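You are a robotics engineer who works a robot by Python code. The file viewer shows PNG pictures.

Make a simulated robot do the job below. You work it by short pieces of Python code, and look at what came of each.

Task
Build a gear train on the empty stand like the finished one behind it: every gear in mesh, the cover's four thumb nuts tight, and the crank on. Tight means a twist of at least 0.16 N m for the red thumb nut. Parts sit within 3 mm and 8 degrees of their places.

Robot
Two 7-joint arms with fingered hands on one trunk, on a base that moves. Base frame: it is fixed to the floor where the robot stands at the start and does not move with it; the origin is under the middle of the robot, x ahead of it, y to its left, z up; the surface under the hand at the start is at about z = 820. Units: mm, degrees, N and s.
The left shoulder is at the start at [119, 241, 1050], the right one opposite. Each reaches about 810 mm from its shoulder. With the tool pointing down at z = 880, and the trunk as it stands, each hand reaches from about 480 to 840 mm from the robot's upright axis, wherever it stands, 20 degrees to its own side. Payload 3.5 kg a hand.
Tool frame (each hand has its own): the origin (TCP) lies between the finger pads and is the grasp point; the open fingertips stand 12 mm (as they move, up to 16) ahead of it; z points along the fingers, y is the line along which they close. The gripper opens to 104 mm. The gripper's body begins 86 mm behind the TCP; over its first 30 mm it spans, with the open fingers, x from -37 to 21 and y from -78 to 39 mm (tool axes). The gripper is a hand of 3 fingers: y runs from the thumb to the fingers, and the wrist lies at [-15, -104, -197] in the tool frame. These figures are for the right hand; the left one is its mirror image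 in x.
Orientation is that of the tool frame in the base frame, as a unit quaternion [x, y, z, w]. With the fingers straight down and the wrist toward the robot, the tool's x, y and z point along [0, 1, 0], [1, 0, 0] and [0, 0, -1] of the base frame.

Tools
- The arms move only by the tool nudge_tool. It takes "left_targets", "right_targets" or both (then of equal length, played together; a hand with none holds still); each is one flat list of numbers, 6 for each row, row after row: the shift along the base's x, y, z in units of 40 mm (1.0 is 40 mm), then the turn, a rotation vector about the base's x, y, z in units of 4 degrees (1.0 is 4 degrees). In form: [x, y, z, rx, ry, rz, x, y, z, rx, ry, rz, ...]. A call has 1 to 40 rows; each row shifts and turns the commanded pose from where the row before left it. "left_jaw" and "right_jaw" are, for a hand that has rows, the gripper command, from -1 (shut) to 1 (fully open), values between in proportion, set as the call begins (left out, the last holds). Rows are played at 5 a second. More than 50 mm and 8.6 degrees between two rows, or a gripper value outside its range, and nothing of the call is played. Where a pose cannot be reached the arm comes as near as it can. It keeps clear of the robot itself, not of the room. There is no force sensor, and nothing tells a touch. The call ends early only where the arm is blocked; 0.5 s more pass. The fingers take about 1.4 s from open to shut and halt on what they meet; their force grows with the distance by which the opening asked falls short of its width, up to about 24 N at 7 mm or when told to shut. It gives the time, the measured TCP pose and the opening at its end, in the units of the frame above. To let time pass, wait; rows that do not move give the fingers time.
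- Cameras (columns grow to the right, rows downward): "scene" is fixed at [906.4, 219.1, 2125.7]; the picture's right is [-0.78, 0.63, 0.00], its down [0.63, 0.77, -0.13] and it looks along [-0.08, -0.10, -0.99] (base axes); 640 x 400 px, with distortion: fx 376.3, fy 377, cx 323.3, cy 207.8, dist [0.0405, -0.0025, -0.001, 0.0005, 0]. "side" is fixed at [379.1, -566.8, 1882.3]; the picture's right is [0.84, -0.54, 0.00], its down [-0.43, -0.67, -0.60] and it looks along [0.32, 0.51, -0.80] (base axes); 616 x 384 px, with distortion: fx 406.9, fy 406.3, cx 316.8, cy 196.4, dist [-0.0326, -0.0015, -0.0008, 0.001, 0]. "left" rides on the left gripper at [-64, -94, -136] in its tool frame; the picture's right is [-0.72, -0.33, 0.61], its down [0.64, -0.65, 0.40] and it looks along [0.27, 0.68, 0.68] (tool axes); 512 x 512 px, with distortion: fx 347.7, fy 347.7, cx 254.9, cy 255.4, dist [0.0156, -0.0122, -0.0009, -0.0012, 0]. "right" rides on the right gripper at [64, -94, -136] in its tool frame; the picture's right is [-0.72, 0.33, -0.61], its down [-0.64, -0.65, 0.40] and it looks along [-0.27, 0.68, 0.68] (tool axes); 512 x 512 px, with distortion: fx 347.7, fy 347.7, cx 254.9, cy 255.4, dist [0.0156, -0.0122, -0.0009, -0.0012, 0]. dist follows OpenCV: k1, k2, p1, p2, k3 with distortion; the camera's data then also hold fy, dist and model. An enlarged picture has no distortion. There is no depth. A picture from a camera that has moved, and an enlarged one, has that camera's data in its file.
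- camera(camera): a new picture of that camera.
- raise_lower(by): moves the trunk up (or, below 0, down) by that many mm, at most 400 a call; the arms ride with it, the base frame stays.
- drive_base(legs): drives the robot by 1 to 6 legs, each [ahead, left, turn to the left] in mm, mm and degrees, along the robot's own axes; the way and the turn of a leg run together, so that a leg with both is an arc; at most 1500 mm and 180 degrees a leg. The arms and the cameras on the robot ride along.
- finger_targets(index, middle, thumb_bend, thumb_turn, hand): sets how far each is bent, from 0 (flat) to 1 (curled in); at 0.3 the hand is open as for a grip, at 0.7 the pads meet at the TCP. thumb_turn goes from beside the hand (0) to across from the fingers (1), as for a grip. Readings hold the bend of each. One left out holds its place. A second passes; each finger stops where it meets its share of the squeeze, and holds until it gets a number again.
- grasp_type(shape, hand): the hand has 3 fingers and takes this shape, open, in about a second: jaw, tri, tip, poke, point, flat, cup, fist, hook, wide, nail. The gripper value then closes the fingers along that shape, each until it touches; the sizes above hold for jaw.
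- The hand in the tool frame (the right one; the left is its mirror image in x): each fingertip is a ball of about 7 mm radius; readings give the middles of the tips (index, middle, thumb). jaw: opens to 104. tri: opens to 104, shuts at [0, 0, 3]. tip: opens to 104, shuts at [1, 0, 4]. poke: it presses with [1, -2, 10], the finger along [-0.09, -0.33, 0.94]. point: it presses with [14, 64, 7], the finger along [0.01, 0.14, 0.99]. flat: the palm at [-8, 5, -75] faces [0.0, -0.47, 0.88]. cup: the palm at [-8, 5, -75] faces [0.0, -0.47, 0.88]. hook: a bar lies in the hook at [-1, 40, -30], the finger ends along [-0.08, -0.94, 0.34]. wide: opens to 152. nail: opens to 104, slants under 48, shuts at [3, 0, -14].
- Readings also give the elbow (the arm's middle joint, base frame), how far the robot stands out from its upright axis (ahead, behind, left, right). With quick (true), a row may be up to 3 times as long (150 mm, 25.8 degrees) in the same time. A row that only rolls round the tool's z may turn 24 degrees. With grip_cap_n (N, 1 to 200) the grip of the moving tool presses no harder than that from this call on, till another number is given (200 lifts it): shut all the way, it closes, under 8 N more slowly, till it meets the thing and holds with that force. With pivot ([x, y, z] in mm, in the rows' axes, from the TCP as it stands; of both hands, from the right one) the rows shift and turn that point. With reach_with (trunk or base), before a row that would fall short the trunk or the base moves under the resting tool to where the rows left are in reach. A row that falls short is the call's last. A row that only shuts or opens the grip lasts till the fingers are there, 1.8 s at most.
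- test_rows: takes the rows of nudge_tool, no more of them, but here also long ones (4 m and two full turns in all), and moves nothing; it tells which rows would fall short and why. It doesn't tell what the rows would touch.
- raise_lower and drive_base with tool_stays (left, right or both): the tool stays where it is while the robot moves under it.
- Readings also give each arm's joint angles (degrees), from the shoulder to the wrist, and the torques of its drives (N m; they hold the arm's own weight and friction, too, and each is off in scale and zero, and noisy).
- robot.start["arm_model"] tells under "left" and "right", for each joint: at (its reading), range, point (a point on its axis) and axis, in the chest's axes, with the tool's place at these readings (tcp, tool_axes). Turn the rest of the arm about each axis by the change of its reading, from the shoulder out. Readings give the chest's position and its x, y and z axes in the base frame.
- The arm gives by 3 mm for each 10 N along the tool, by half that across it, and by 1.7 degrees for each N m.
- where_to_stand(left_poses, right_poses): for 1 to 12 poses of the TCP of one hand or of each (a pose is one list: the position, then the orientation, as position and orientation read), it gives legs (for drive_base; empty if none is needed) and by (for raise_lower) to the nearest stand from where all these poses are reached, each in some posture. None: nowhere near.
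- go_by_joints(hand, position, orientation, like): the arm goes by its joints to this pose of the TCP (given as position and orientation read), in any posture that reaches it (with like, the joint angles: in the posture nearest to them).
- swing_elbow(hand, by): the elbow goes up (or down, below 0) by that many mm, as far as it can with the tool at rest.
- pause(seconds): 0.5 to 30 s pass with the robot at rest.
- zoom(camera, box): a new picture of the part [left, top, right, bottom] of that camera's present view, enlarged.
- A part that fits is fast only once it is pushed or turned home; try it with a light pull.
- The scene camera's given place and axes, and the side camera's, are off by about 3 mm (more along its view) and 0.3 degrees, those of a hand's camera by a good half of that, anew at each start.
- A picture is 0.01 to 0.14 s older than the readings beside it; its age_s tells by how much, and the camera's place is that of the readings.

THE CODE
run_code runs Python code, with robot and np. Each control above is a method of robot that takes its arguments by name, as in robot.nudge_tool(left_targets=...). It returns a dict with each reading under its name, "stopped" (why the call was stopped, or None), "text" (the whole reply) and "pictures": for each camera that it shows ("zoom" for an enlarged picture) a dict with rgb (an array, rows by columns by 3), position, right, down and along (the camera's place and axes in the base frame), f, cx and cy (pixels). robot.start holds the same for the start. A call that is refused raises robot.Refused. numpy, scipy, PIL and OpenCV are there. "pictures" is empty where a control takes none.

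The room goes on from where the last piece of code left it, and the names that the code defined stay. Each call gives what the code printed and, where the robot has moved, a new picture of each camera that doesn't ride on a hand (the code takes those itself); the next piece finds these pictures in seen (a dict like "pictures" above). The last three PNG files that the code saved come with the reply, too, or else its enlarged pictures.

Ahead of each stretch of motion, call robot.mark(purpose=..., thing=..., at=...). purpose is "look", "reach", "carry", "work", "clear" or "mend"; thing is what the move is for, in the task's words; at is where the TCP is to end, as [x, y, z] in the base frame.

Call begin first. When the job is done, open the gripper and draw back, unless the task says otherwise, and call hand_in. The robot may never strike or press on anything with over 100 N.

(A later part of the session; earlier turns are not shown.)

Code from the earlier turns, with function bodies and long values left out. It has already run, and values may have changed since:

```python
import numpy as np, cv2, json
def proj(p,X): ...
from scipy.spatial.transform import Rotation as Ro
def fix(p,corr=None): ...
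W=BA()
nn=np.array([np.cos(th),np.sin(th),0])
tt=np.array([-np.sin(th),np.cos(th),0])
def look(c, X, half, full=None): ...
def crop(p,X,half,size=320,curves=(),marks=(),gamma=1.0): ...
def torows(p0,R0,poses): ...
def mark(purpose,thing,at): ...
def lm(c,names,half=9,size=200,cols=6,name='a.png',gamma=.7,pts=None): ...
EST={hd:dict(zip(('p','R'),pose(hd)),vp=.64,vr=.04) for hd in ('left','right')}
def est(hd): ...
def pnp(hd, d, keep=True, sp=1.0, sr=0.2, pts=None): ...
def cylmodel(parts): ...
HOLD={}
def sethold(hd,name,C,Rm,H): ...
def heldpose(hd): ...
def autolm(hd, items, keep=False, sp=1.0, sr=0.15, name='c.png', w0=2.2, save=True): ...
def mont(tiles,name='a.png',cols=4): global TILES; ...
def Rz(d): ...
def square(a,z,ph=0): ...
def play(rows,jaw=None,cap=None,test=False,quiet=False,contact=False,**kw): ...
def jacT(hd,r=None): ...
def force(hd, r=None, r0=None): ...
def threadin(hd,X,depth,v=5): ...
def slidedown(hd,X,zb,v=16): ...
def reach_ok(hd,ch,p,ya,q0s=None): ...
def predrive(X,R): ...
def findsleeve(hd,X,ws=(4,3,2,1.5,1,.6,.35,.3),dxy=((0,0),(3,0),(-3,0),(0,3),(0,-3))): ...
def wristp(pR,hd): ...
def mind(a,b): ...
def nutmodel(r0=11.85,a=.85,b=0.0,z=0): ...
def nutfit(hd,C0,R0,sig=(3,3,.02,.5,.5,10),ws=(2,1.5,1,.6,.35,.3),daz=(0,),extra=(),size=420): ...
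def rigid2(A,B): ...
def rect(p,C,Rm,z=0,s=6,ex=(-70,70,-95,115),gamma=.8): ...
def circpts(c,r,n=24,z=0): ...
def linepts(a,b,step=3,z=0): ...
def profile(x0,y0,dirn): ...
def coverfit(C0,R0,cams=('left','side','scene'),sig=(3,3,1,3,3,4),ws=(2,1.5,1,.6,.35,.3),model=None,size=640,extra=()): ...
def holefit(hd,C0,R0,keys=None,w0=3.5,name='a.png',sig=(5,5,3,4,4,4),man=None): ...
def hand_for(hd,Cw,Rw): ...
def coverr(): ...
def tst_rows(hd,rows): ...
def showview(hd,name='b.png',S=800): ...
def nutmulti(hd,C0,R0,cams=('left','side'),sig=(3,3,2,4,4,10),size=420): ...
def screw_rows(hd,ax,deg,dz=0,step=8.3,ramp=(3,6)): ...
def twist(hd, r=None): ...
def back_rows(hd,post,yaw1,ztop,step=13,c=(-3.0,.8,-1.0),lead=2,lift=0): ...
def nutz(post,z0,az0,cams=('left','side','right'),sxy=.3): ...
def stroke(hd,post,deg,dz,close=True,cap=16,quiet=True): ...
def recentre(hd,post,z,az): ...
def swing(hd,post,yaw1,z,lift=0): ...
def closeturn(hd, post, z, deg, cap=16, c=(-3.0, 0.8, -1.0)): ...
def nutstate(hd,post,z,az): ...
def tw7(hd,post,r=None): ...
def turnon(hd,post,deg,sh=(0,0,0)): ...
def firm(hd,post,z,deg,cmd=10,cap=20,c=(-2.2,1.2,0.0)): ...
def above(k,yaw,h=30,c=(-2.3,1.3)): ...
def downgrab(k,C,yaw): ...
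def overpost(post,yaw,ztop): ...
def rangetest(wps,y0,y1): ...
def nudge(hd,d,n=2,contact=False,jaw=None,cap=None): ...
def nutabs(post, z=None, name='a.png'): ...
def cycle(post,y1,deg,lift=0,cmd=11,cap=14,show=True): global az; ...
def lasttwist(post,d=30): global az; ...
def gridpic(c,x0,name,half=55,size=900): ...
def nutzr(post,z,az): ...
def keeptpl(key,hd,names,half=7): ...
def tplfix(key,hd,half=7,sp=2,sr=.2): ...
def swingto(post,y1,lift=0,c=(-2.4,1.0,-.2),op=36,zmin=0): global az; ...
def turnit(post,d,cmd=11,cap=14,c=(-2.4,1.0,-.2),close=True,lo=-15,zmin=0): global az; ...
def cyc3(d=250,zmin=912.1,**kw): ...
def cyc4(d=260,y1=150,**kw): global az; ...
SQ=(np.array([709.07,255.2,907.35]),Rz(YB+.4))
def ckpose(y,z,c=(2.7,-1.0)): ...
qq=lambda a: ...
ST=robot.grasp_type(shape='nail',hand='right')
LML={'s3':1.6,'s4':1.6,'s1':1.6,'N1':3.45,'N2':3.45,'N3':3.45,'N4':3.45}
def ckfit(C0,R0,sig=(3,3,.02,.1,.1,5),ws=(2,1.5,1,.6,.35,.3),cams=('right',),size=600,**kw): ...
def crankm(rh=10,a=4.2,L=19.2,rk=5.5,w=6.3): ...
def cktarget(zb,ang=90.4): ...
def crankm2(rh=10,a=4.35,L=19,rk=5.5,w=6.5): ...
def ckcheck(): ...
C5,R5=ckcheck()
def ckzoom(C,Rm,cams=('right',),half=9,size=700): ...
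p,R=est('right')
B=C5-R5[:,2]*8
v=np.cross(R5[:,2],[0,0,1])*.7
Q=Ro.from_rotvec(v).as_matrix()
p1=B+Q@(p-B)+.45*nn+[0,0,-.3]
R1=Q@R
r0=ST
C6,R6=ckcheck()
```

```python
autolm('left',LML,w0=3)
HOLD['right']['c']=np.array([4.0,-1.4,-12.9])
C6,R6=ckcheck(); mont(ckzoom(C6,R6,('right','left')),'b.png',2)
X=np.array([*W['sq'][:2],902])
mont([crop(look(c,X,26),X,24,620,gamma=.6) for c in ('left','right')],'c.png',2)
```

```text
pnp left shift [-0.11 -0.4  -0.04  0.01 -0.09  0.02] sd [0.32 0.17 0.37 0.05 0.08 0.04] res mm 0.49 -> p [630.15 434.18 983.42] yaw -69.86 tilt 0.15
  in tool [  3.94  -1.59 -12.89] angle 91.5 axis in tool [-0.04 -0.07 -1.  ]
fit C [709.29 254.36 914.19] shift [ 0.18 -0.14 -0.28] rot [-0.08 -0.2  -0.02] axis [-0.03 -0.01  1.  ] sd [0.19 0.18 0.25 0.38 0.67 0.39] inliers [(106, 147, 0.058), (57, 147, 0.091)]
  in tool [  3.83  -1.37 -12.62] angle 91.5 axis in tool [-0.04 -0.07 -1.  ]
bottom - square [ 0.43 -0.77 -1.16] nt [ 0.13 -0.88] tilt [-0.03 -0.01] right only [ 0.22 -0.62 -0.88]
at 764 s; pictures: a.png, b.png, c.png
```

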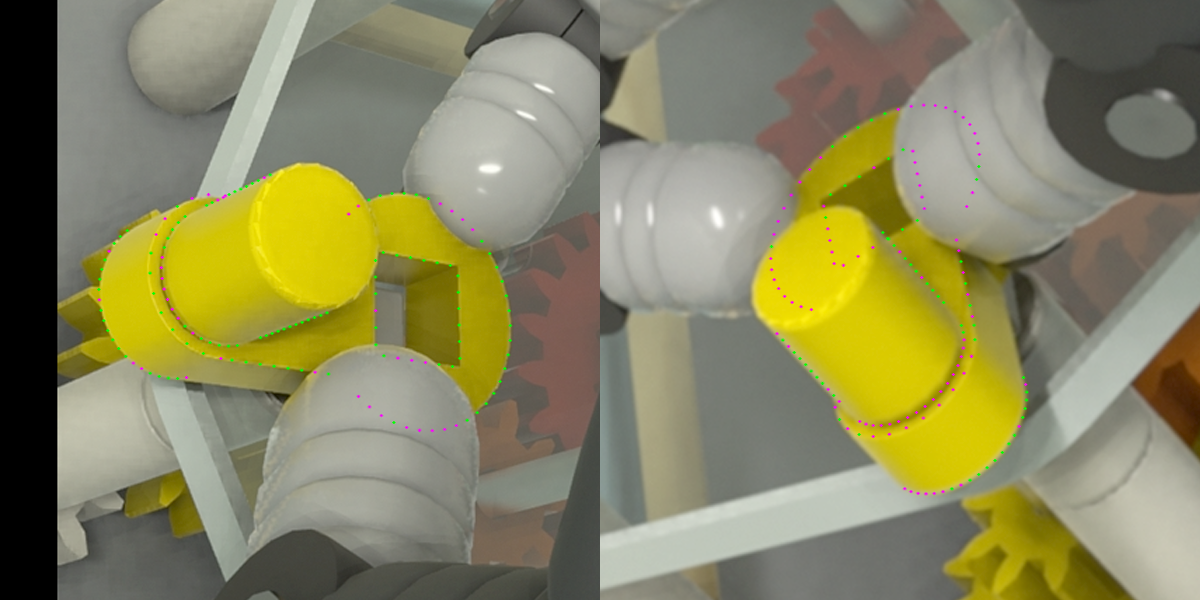

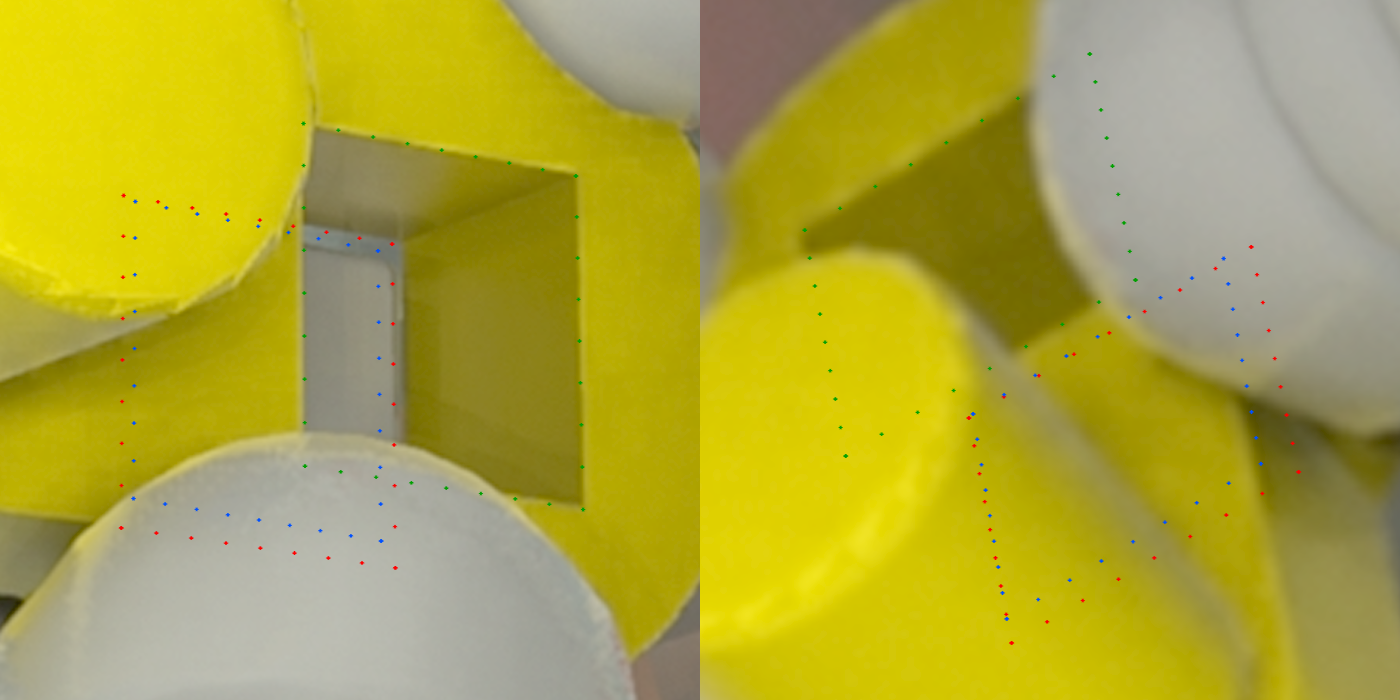

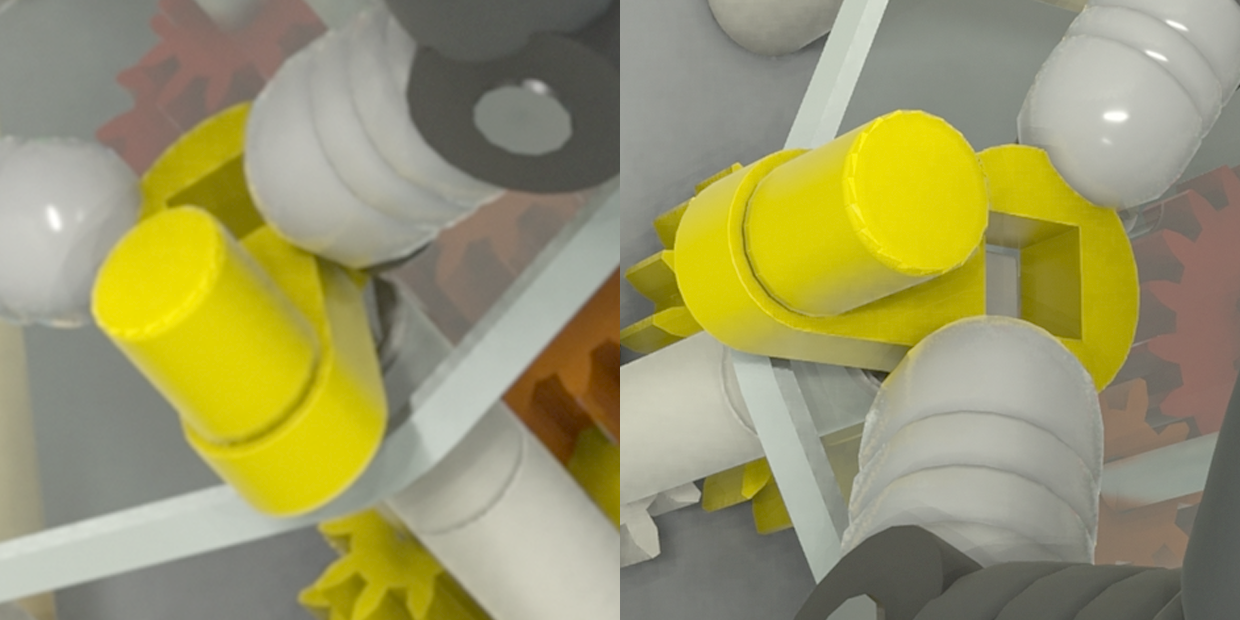

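```python
sethold('right','crank',C6,R6,8); p,R=est('right'); d=-.3*nn+.55*tt
play({'right':torows(p,R,[(p+d,R),(p+d-[0,0,1.5],R),(p+d-[0,0,4],R)])},contact=True)
print('force',force('right',ST,r0))
tplfix('ck','right'); C7,R7=ckcheck(); mont(ckzoom(C7,R7,('right','left')),'b.png',2)
```

```text
in tool: top [  3.83  -1.37 -12.62] bottom [ 4.14 -0.83 -4.64]
right t=764.4 est [709.06 250.52 897.63] nt [751.95 -10.38] yaw -28.2 reading-pred [0.44 0.58 0.87] [0.16 0.05 0.02] open 13.1 tips [[3.4, 13.1, -12.7], [-9.4, -2.1, -59.3], [2.8, -16.7, -14.7]] 
   q [122.7, -11.7, -95.6, 87.4, 76.9, -99.3, 116.4] tau [8.37, 2.3, 6.44, -1.22, -0.33, -0.16, 0.09] elbow [ 631. -249. 1131.] 
force [ 0.13  1.09 -2.29]
pnp right shift [-0.5   0.18  0.25  0.03  0.    0.03] sd [0.09 0.07 0.14 0.04 0.06 0.03] res mm 0.06 -> p [708.56 250.71 897.88] yaw -28.14 tilt 2.94
  in tool [  3.81  -1.37 -12.62] angle 91.6 axis in tool [-0.04 -0.07 -1.  ]
fit C [708.37 254.91 910.37] shift [ 0.05 -0.02 -0.07] rot [ 0.13 -0.16 -0.09] axis [-0.03 -0.01  1.  ] sd [0.21 0.19 0.3  0.43 0.69 0.39] inliers [(103, 147, 0.059), (47, 147, 0.088)]
  in tool [  3.8   -1.31 -12.55] angle 91.5 axis in tool [-0.04 -0.07 -1.  ]
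bottom - square [-0.46 -0.21 -4.97] nt [-0.5  -0.04] tilt [-0.03 -0.01] right only [-0.54 -0.21 -4.9 ]
at 765 s; pictures: scene, side, a.png, b.png
```

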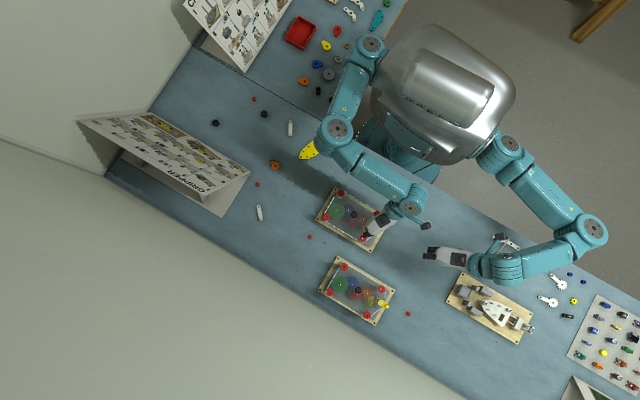

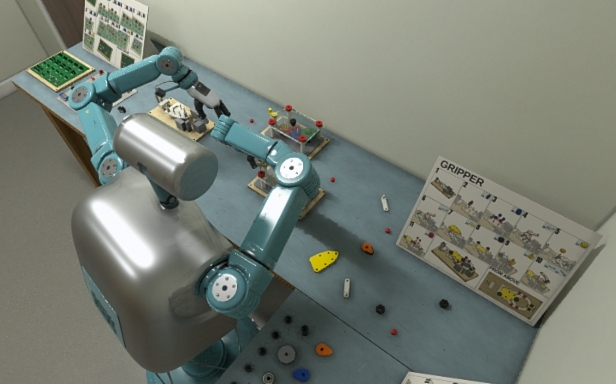

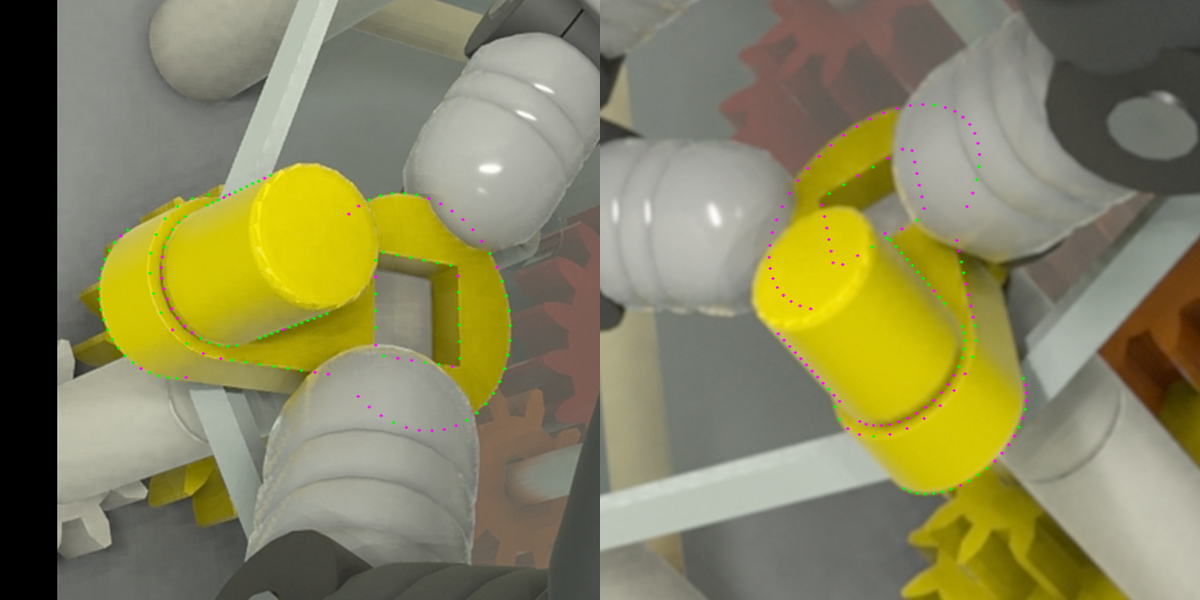

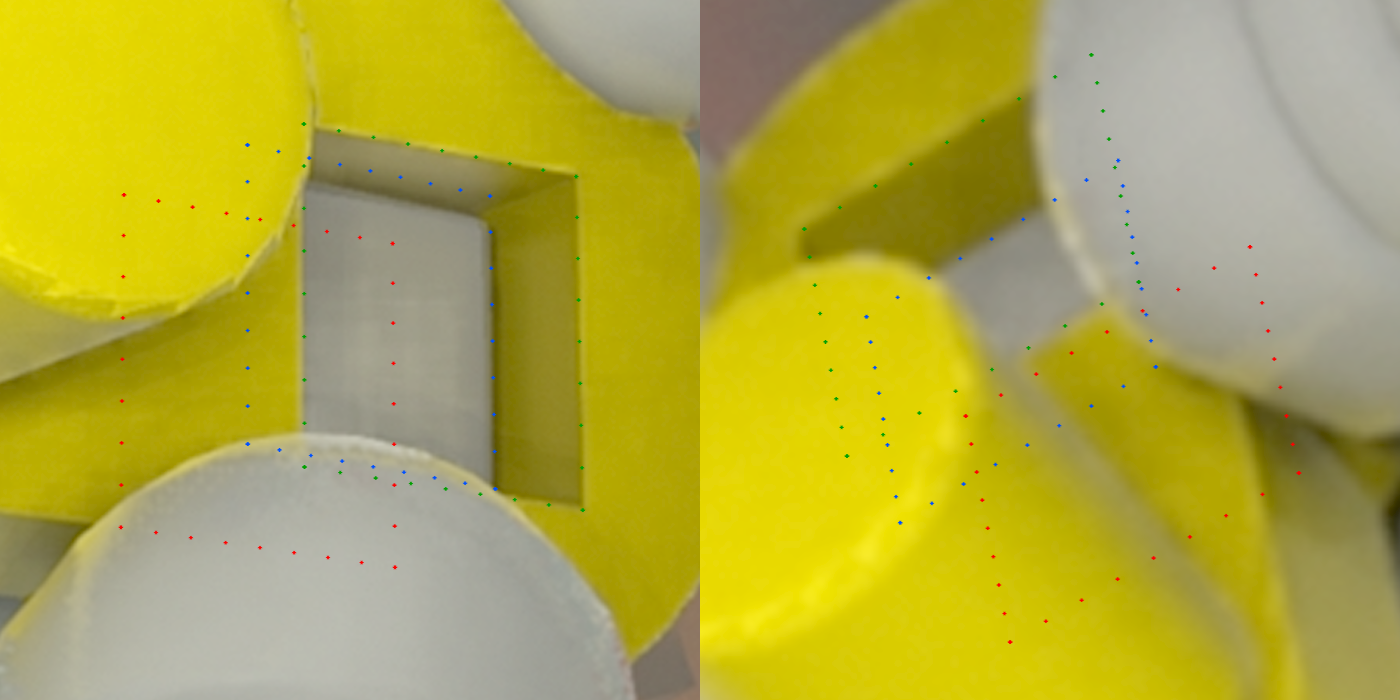

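```python
sethold('right','crank',C7,R7,8); p,R=est('right'); d=.2*nn
play({'right':torows(p,R,[(p+d-[0,0,1.8],R),(p+d-[0,0,4],R),(p+d-[0,0,5.8],R)])},contact=True)
print('force',force('right',ST,r0))
tplfix('ck','right'); autolm('left',LML,w0=2,save=False); C8,R8=ckcheck(); mont(ckzoom(C8,R8,('right','left')),'b.png',2)
```

```text
in tool: top [  3.8   -1.31 -12.55] bottom [ 4.13 -0.74 -4.58]
right t=765.2 est [708.75 250.78 892.08] nt [751.74 -10.04] yaw -28.1 reading-pred [1.65 1.62 2.42] [ 0.13  0.05 -0.01] open 13.2 tips [[3.4, 13.1, -12.7], [-9.4, -2.1, -59.3], [2.8, -16.7, -14.7]] 
   q [122.1, -11.8, -96.0, 87.3, 76.4, -98.9, 116.6] tau [7.52, 2.14, 5.59, -0.77, -0.21, 0.06, 0.08] elbow [ 631. -248. 1127.] 
force [ 0.74  1.66 -6.09]
pnp right shift [ 0.41  0.57  1.07 -0.02  0.   -0.04] sd [0.09 0.1  0.17 0.08 0.07 0.04] res mm 0.03 -> p [709.16 251.34 893.15] yaw -28.18 tilt 2.94
pnp left shift [ 0.33 -0.17 -0.68 -0.06 -0.01 -0.08] sd [0.32 0.18 0.38 0.05 0.07 0.04] res mm 0.45 -> p [630.47 434.01 982.74] yaw -69.94 tilt 0.20
  in tool [  3.7   -1.21 -12.55] angle 91.5 axis in tool [-0.04 -0.06 -1.  ]
fit C [709.42 255.18 905.12] shift [ 0.36 -0.25 -0.53] rot [-0.43 -0.47  0.14] axis [-0.03  0.    1.  ] sd [0.22 0.19 0.29 0.42 0.66 0.41] inliers [(107, 147, 0.068), (60, 147, 0.093)]
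  in tool [  3.52  -0.8  -12.04] angle 91.7 axis in tool [-0.03 -0.07 -1.  ]
bottom - square [  0.56  -0.03 -10.23] nt [ 0.52 -0.22] tilt [-0.03  0.  ] right only [ 0.14  0.28 -9.7 ]
at 765 s; pictures: scene, side, a.png, b.png
```

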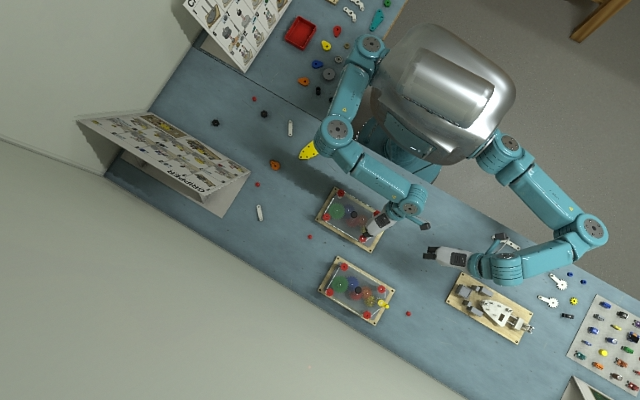

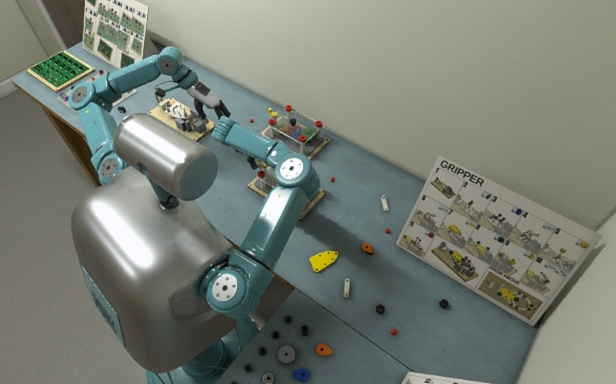

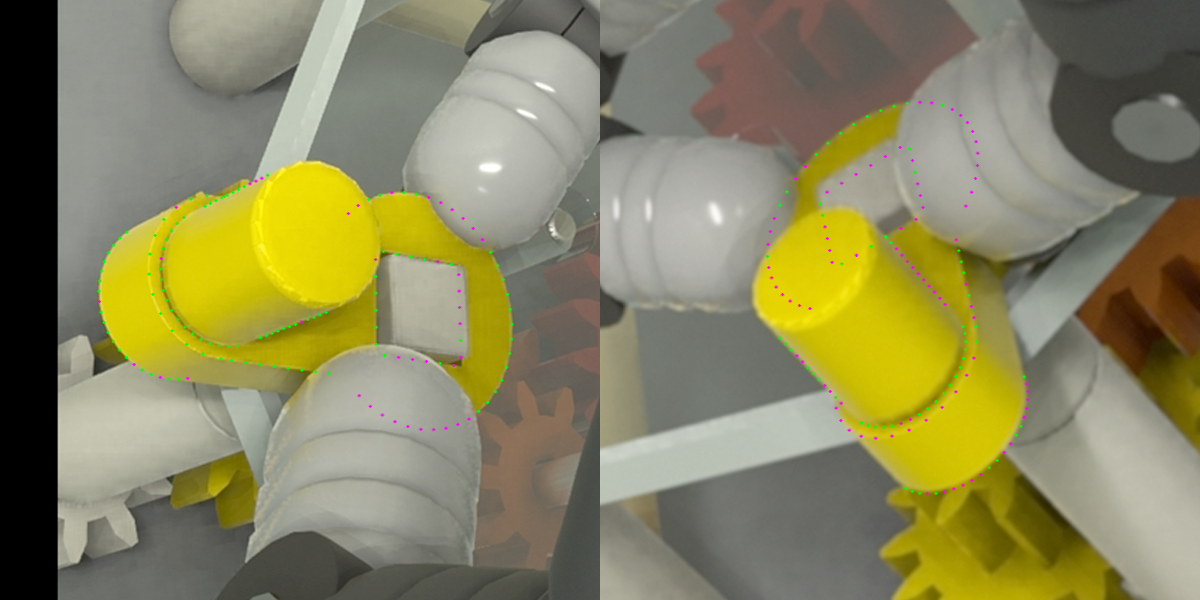

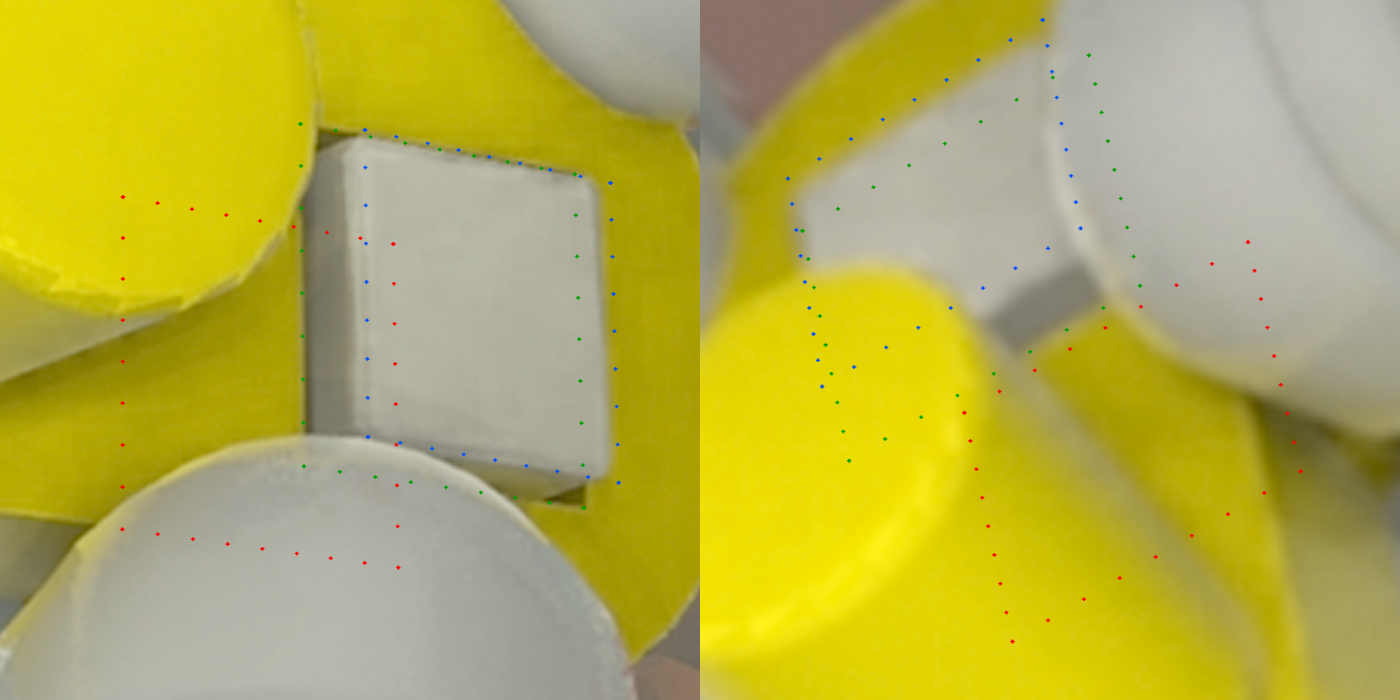

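```python
sethold('right','crank',C8,R8,8); p,R=est('right')
play({'right':torows(p,R,[(p-[0,0,1.3],R),(p-[0,0,2.6],R)])},contact=True)
print('force',force('right',ST,r0))
tplfix('ck','right'); C9,R9=ckcheck(); mont(ckzoom(C9,R9,('right','left')),'b.png',2)
```

```text
in tool: top [  3.52  -0.8  -12.04] bottom [ 3.75 -0.24 -4.06]
right t=765.9 est [709.16 251.34 890.55] nt [752.32  -9.65] yaw -28.2 reading-pred [0.74 1.16 2.95] [ 0.13 -0.11  0.03] open 13.7 tips [[2.9, 14.0, -13.3], [-9.4, -2.1, -59.3], [2.8, -16.7, -14.7]] 
   q [121.9, -11.8, -96.1, 87.5, 76.1, -98.8, 116.8] tau [6.47, 2.13, 4.17, -0.54, 0.09, 0.17, 0.05] elbow [ 632. -249. 1126.] 
force [  1.62   1.51 -11.07]
pnp right shift [ 0.1  -0.09  1.1   0.13 -0.07  0.  ] sd [0.09 0.1  0.17 0.08 0.07 0.04] res mm 0.03 -> p [709.26 251.26 891.65] yaw -28.17 tilt 2.83
  in tool [  2.92   0.35 -12.07] angle 91.1 axis in tool [-0.02 -0.06 -1.  ]
fit C [709.92 254.96 904.83] shift [-0.64  0.63  1.2 ] rot [0.52 1.09 0.21] axis [ 0.01 -0.    1.  ] sd [0.21 0.17 0.28 0.41 0.74 0.42] inliers [(104, 147, 0.067), (53, 147, 0.09)]
  in tool [  3.44  -0.43 -13.26] angle 91.3 axis in tool [-0.03 -0.04 -1.  ]
bottom - square [  0.8   -0.23 -10.52] nt [ 0.67 -0.5 ] tilt [ 0.01 -0.  ] right only [  1.6   -0.94 -11.73]
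at 766 s; pictures: scene, side, a.png, b.png
```

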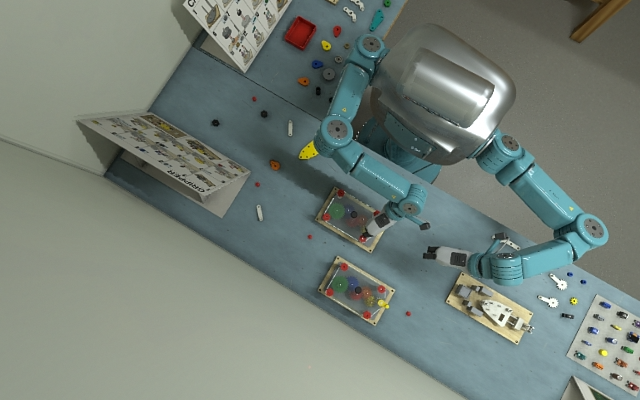

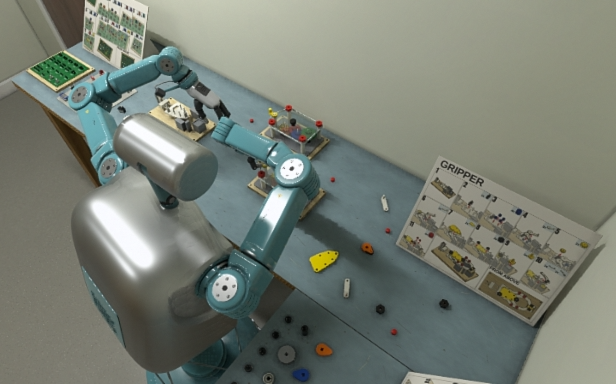

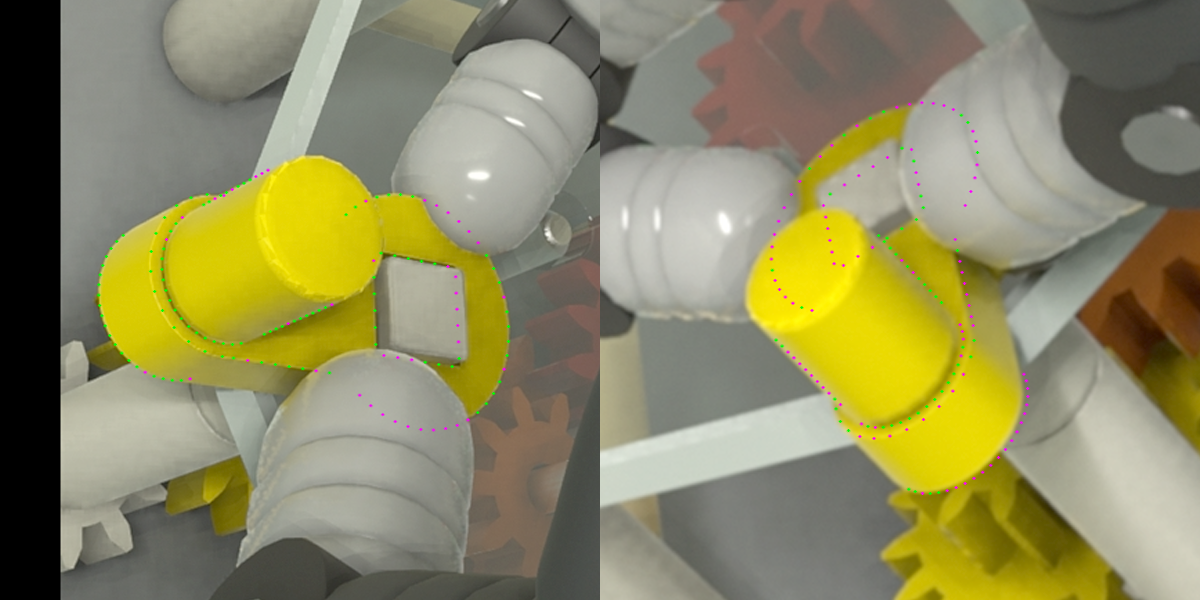

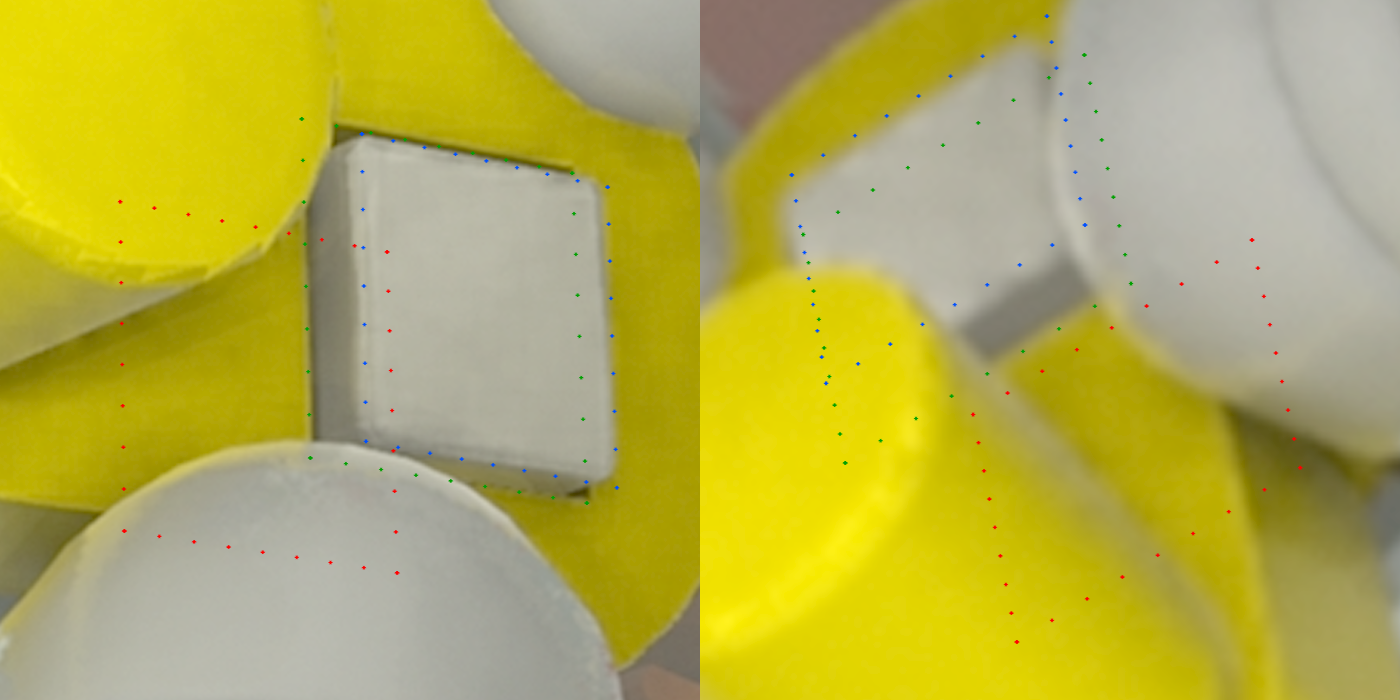

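```python
sethold('right','crank',C9,R9,8); p,R=est('right')
play({'right':torows(p,R,[(p+[0,0,2.5],R),(p+[0,0,4.5],R),(p+[0,0,6.0],R)])},contact=True)
print('force',force('right',ST,r0))
tplfix('ck','right'); C10,R10=ckcheck(); mont(ckzoom(C10,R10,('right','left')),'b.png',2)
```

```text
in tool: top [  3.44  -0.43 -13.26] bottom [ 3.63 -0.13 -5.26]
right t=767.1 est [709.26 251.26 897.65] nt [752.39  -9.77] yaw -28.2 reading-pred [ 0.34  0.34 -0.45] [0.01 0.12 0.1 ] open 12.9 tips [[2.9, 12.2, -13.4], [-9.4, -2.1, -59.3], [2.8, -16.7, -14.7]] 
   q [122.3, -11.8, -95.7, 87.4, 76.5, -99.2, 116.4] tau [8.85, 3.54, 6.79, -1.82, -0.3, -0.24, 0.04] elbow [ 632. -246. 1129.] 
force [ 0.36  0.07 -0.3 ]
pnp right shift [-0.43 -0.16 -2.09 -0.1   0.13  0.03] sd [0.09 0.1  0.17 0.08 0.07 0.04] res mm 0.03 -> p [708.83 251.1  895.56] yaw -28.15 tilt 2.99
  in tool [  4.15  -2.01 -13.2 ] angle 91.8 axis in tool [-0.05 -0.13 -0.99]
fit C [708.88 255.08 907.09] shift [ 0.84 -0.67 -1.63] rot [-0.27 -0.31  0.06] axis [-0.09 -0.01  1.  ] sd [0.24 0.2  0.36 0.49 0.68 0.36] inliers [(103, 147, 0.066), (48, 147, 0.095)]
  in tool [  3.65  -1.01 -11.6 ] angle 91.9 axis in tool [-0.04 -0.14 -0.99]
bottom - square [ 0.55 -0.07 -8.22] nt [ 0.5  -0.25] tilt [-0.09 -0.01] right only [-0.33  0.64 -6.59]
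at 767 s; pictures: scene, side, a.png, b.png
```

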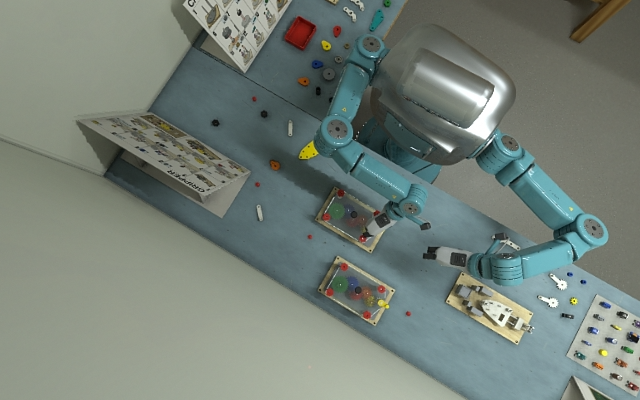

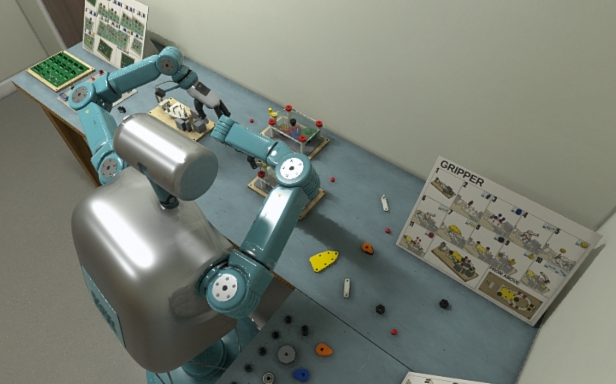

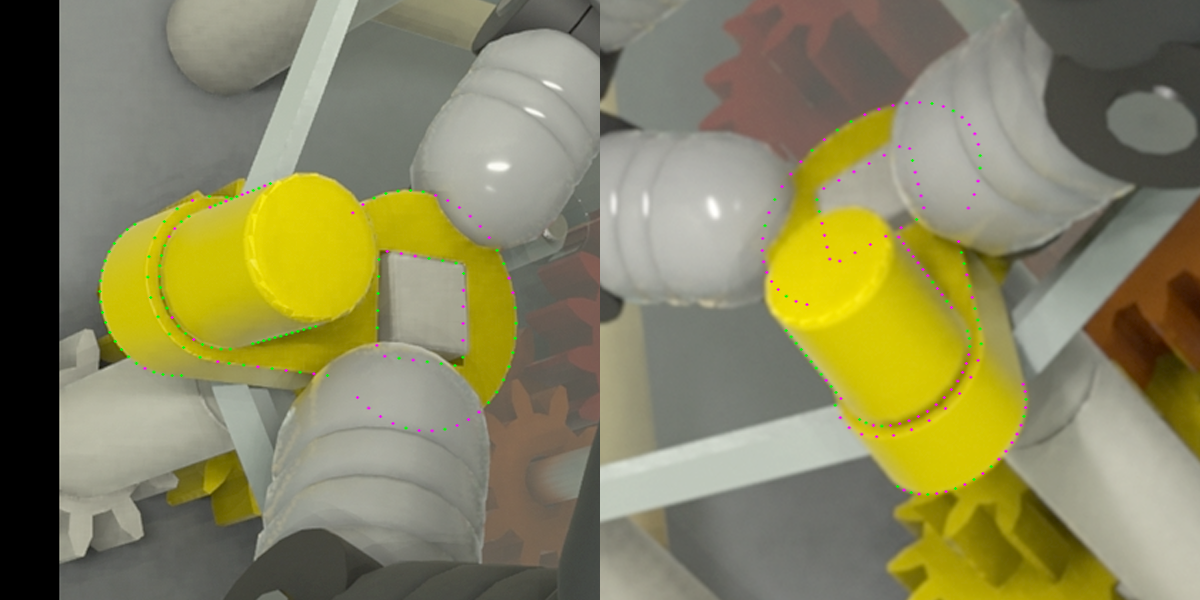

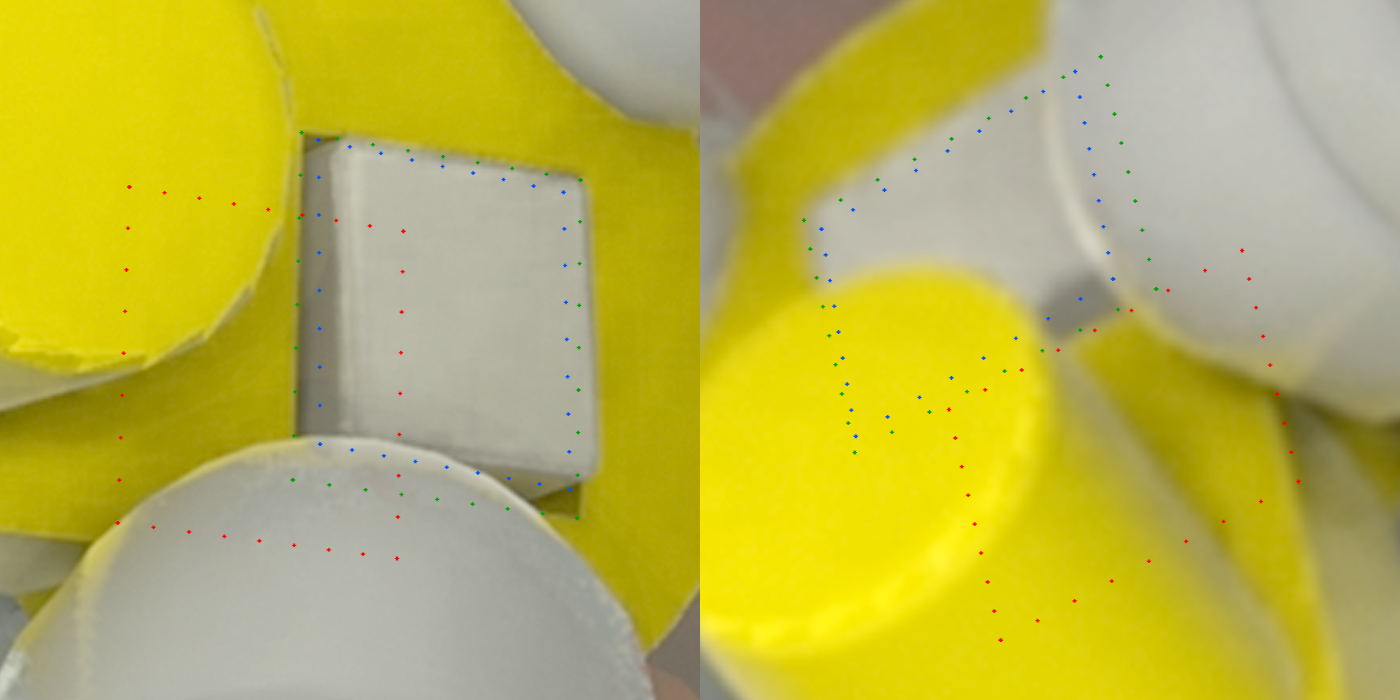

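```python
sethold('right','crank',C10,R10,8); p,R=est('right')
play({'right':torows(p,R,[(p-[0,0,2.5],R),(p-[0,0,5],R),(p-[0,0,7.3],R)])},None,13,contact=True)
print('force',force('right',ST,r0))
tplfix('ck','right'); HOLD['right']['c']=np.array([3.5,-.6,-12.8]); C11,R11=ckcheck(); mont(ckzoom(C11,R11,('right','left')),'b.png',2)
```

```text
in tool: top [  3.65  -1.01 -11.6 ] bottom [ 4.01  0.07 -3.68]
right t=768.0 est [708.83 251.1  888.26] nt [751.93  -9.76] yaw -28.1 reading-pred [ 0.97 -0.5   5.14] [ 0.27 -0.02 -0.09] open 13.6 tips [[3.2, 13.6, -14.2], [-9.4, -2.1, -59.3], [2.8, -16.8, -14.9]] 
   q [121.8, -11.6, -95.9, 87.6, 75.9, -99.0, 116.8] tau [5.14, 2.05, 2.65, -0.17, 0.28, 0.42, 0.03] elbow [ 632. -250. 1127.] 
force [  2.91   2.12 -17.13]
pnp right shift [ 0.44  0.21  5.    0.03 -0.11 -0.06] sd [0.12 0.25 0.35 0.18 0.12 0.05] res mm 0.03 -> p [709.27 251.3  893.26] yaw -28.21 tilt 2.87
  in tool [  3.49  -1.05 -12.78] angle 91.8 axis in tool [-0.04 -0.1  -0.99]
fit C [709.81 254.91 905.36] shift [ 0.5  -0.23 -0.62] rot [-0.26 -0.44  0.44] axis [-0.07 -0.01  1.  ] sd [0.23 0.19 0.33 0.48 0.66 0.47] inliers [(106, 147, 0.068), (53, 147, 0.097)]
  in tool [  3.34  -0.49 -12.18] angle 92.3 axis in tool [-0.04 -0.11 -0.99]
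bottom - square [ 1.29 -0.22 -9.97] nt [ 1.13 -0.66] tilt [-0.07 -0.01] right only [ 0.73  0.04 -9.35]
at 768 s; pictures: scene, side, a.png, b.png
```

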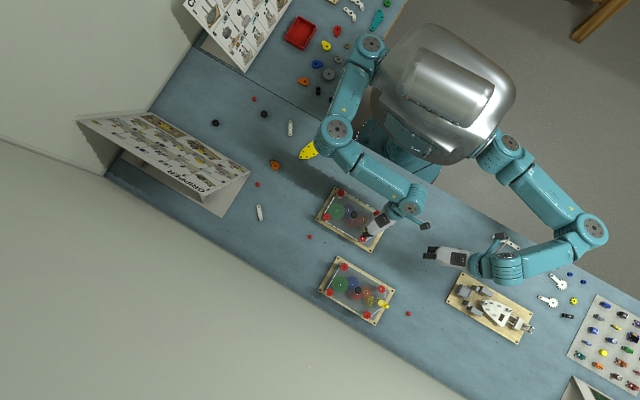

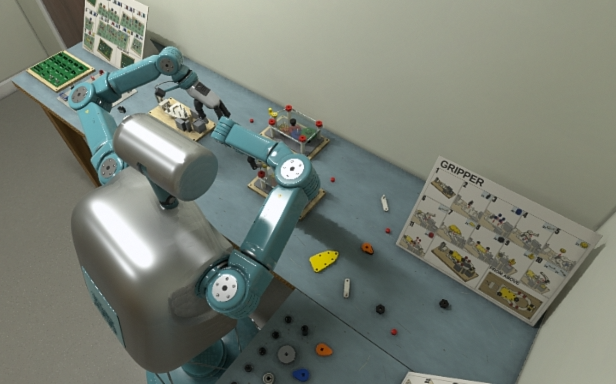

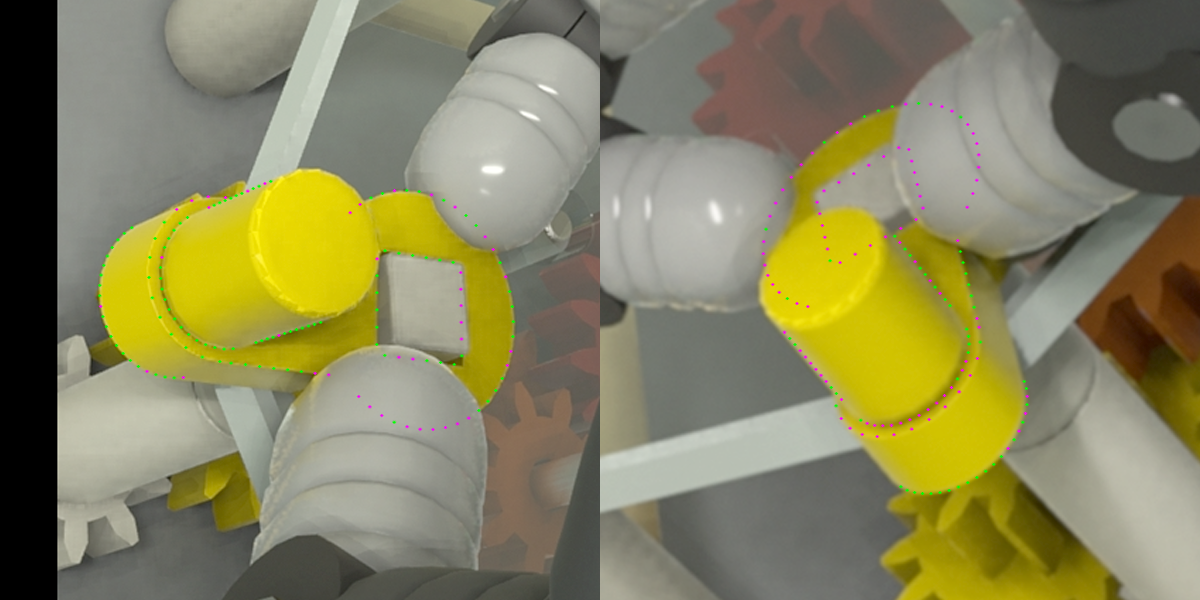

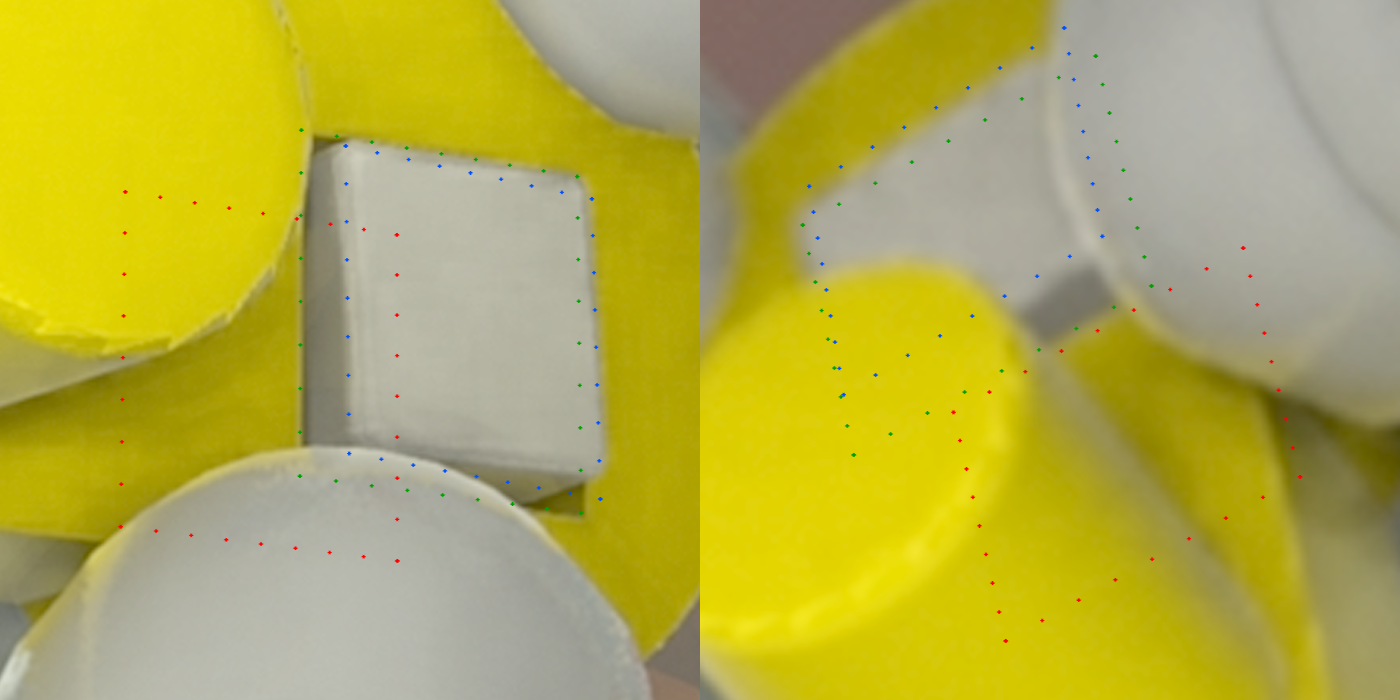

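```python
p,R=est('right'); EST['right']['p']=p-[0,0,4.6]; pc=p-[0,0,4.6]
mark('clear','crank',p+[0,0,48])
ps=[(pc+[0,0,3],R),(p,R),(p,R),(p+[0,0,2],R),(p+[0,0,9],R),(p+[0,0,20],R),(p+[0,0,34],R),(p+[0,0,44],R),(p+[0,0,48],R)]
play({'right':torows(pc,R,ps)},{'right':24})
t3=lm('right',['s1','s3','s4','m1','N1','N4','mN1','sq'],half=7,size=240,cols=4,name='b.png')
autolm('left',LML,w0=2,save=False)
X=np.array([*W['sq'][:2],906])+8*tt
mont([crop(look(c,X,30),X,28,520,gamma=.7) for c in ('left','right','scene')],'a.png',3); mont(t3,'b.png',4)
```

```text
right t=770.1 est [709.27 251.28 941.2 ] nt [752.4   -9.75] yaw -28.2 reading-pred [-0.27  0.4   0.34] [-0.08  0.11  0.06] open 23.3 tips [[2.5, 19.8, -12.7], [-8.9, -4.2, -48.7], [1.7, -19.6, -14.9]] 
   q [126.4, -11.3, -91.8, 85.4, 79.8, -101.8, 113.1] tau [8.56, 4.11, 6.36, -2.15, -0.26, -0.27, 0.04] elbow [ 626. -249. 1154.] 
pnp left shift [-0.11  0.25  0.56  0.05  0.   -0.02] sd [0.3  0.21 0.33 0.04 0.07 0.04] res mm 0.56 -> p [630.37 434.26 983.3 ] yaw -69.96 tilt 0.15
at 770 s; pictures: scene, side, a.png, b.png
```

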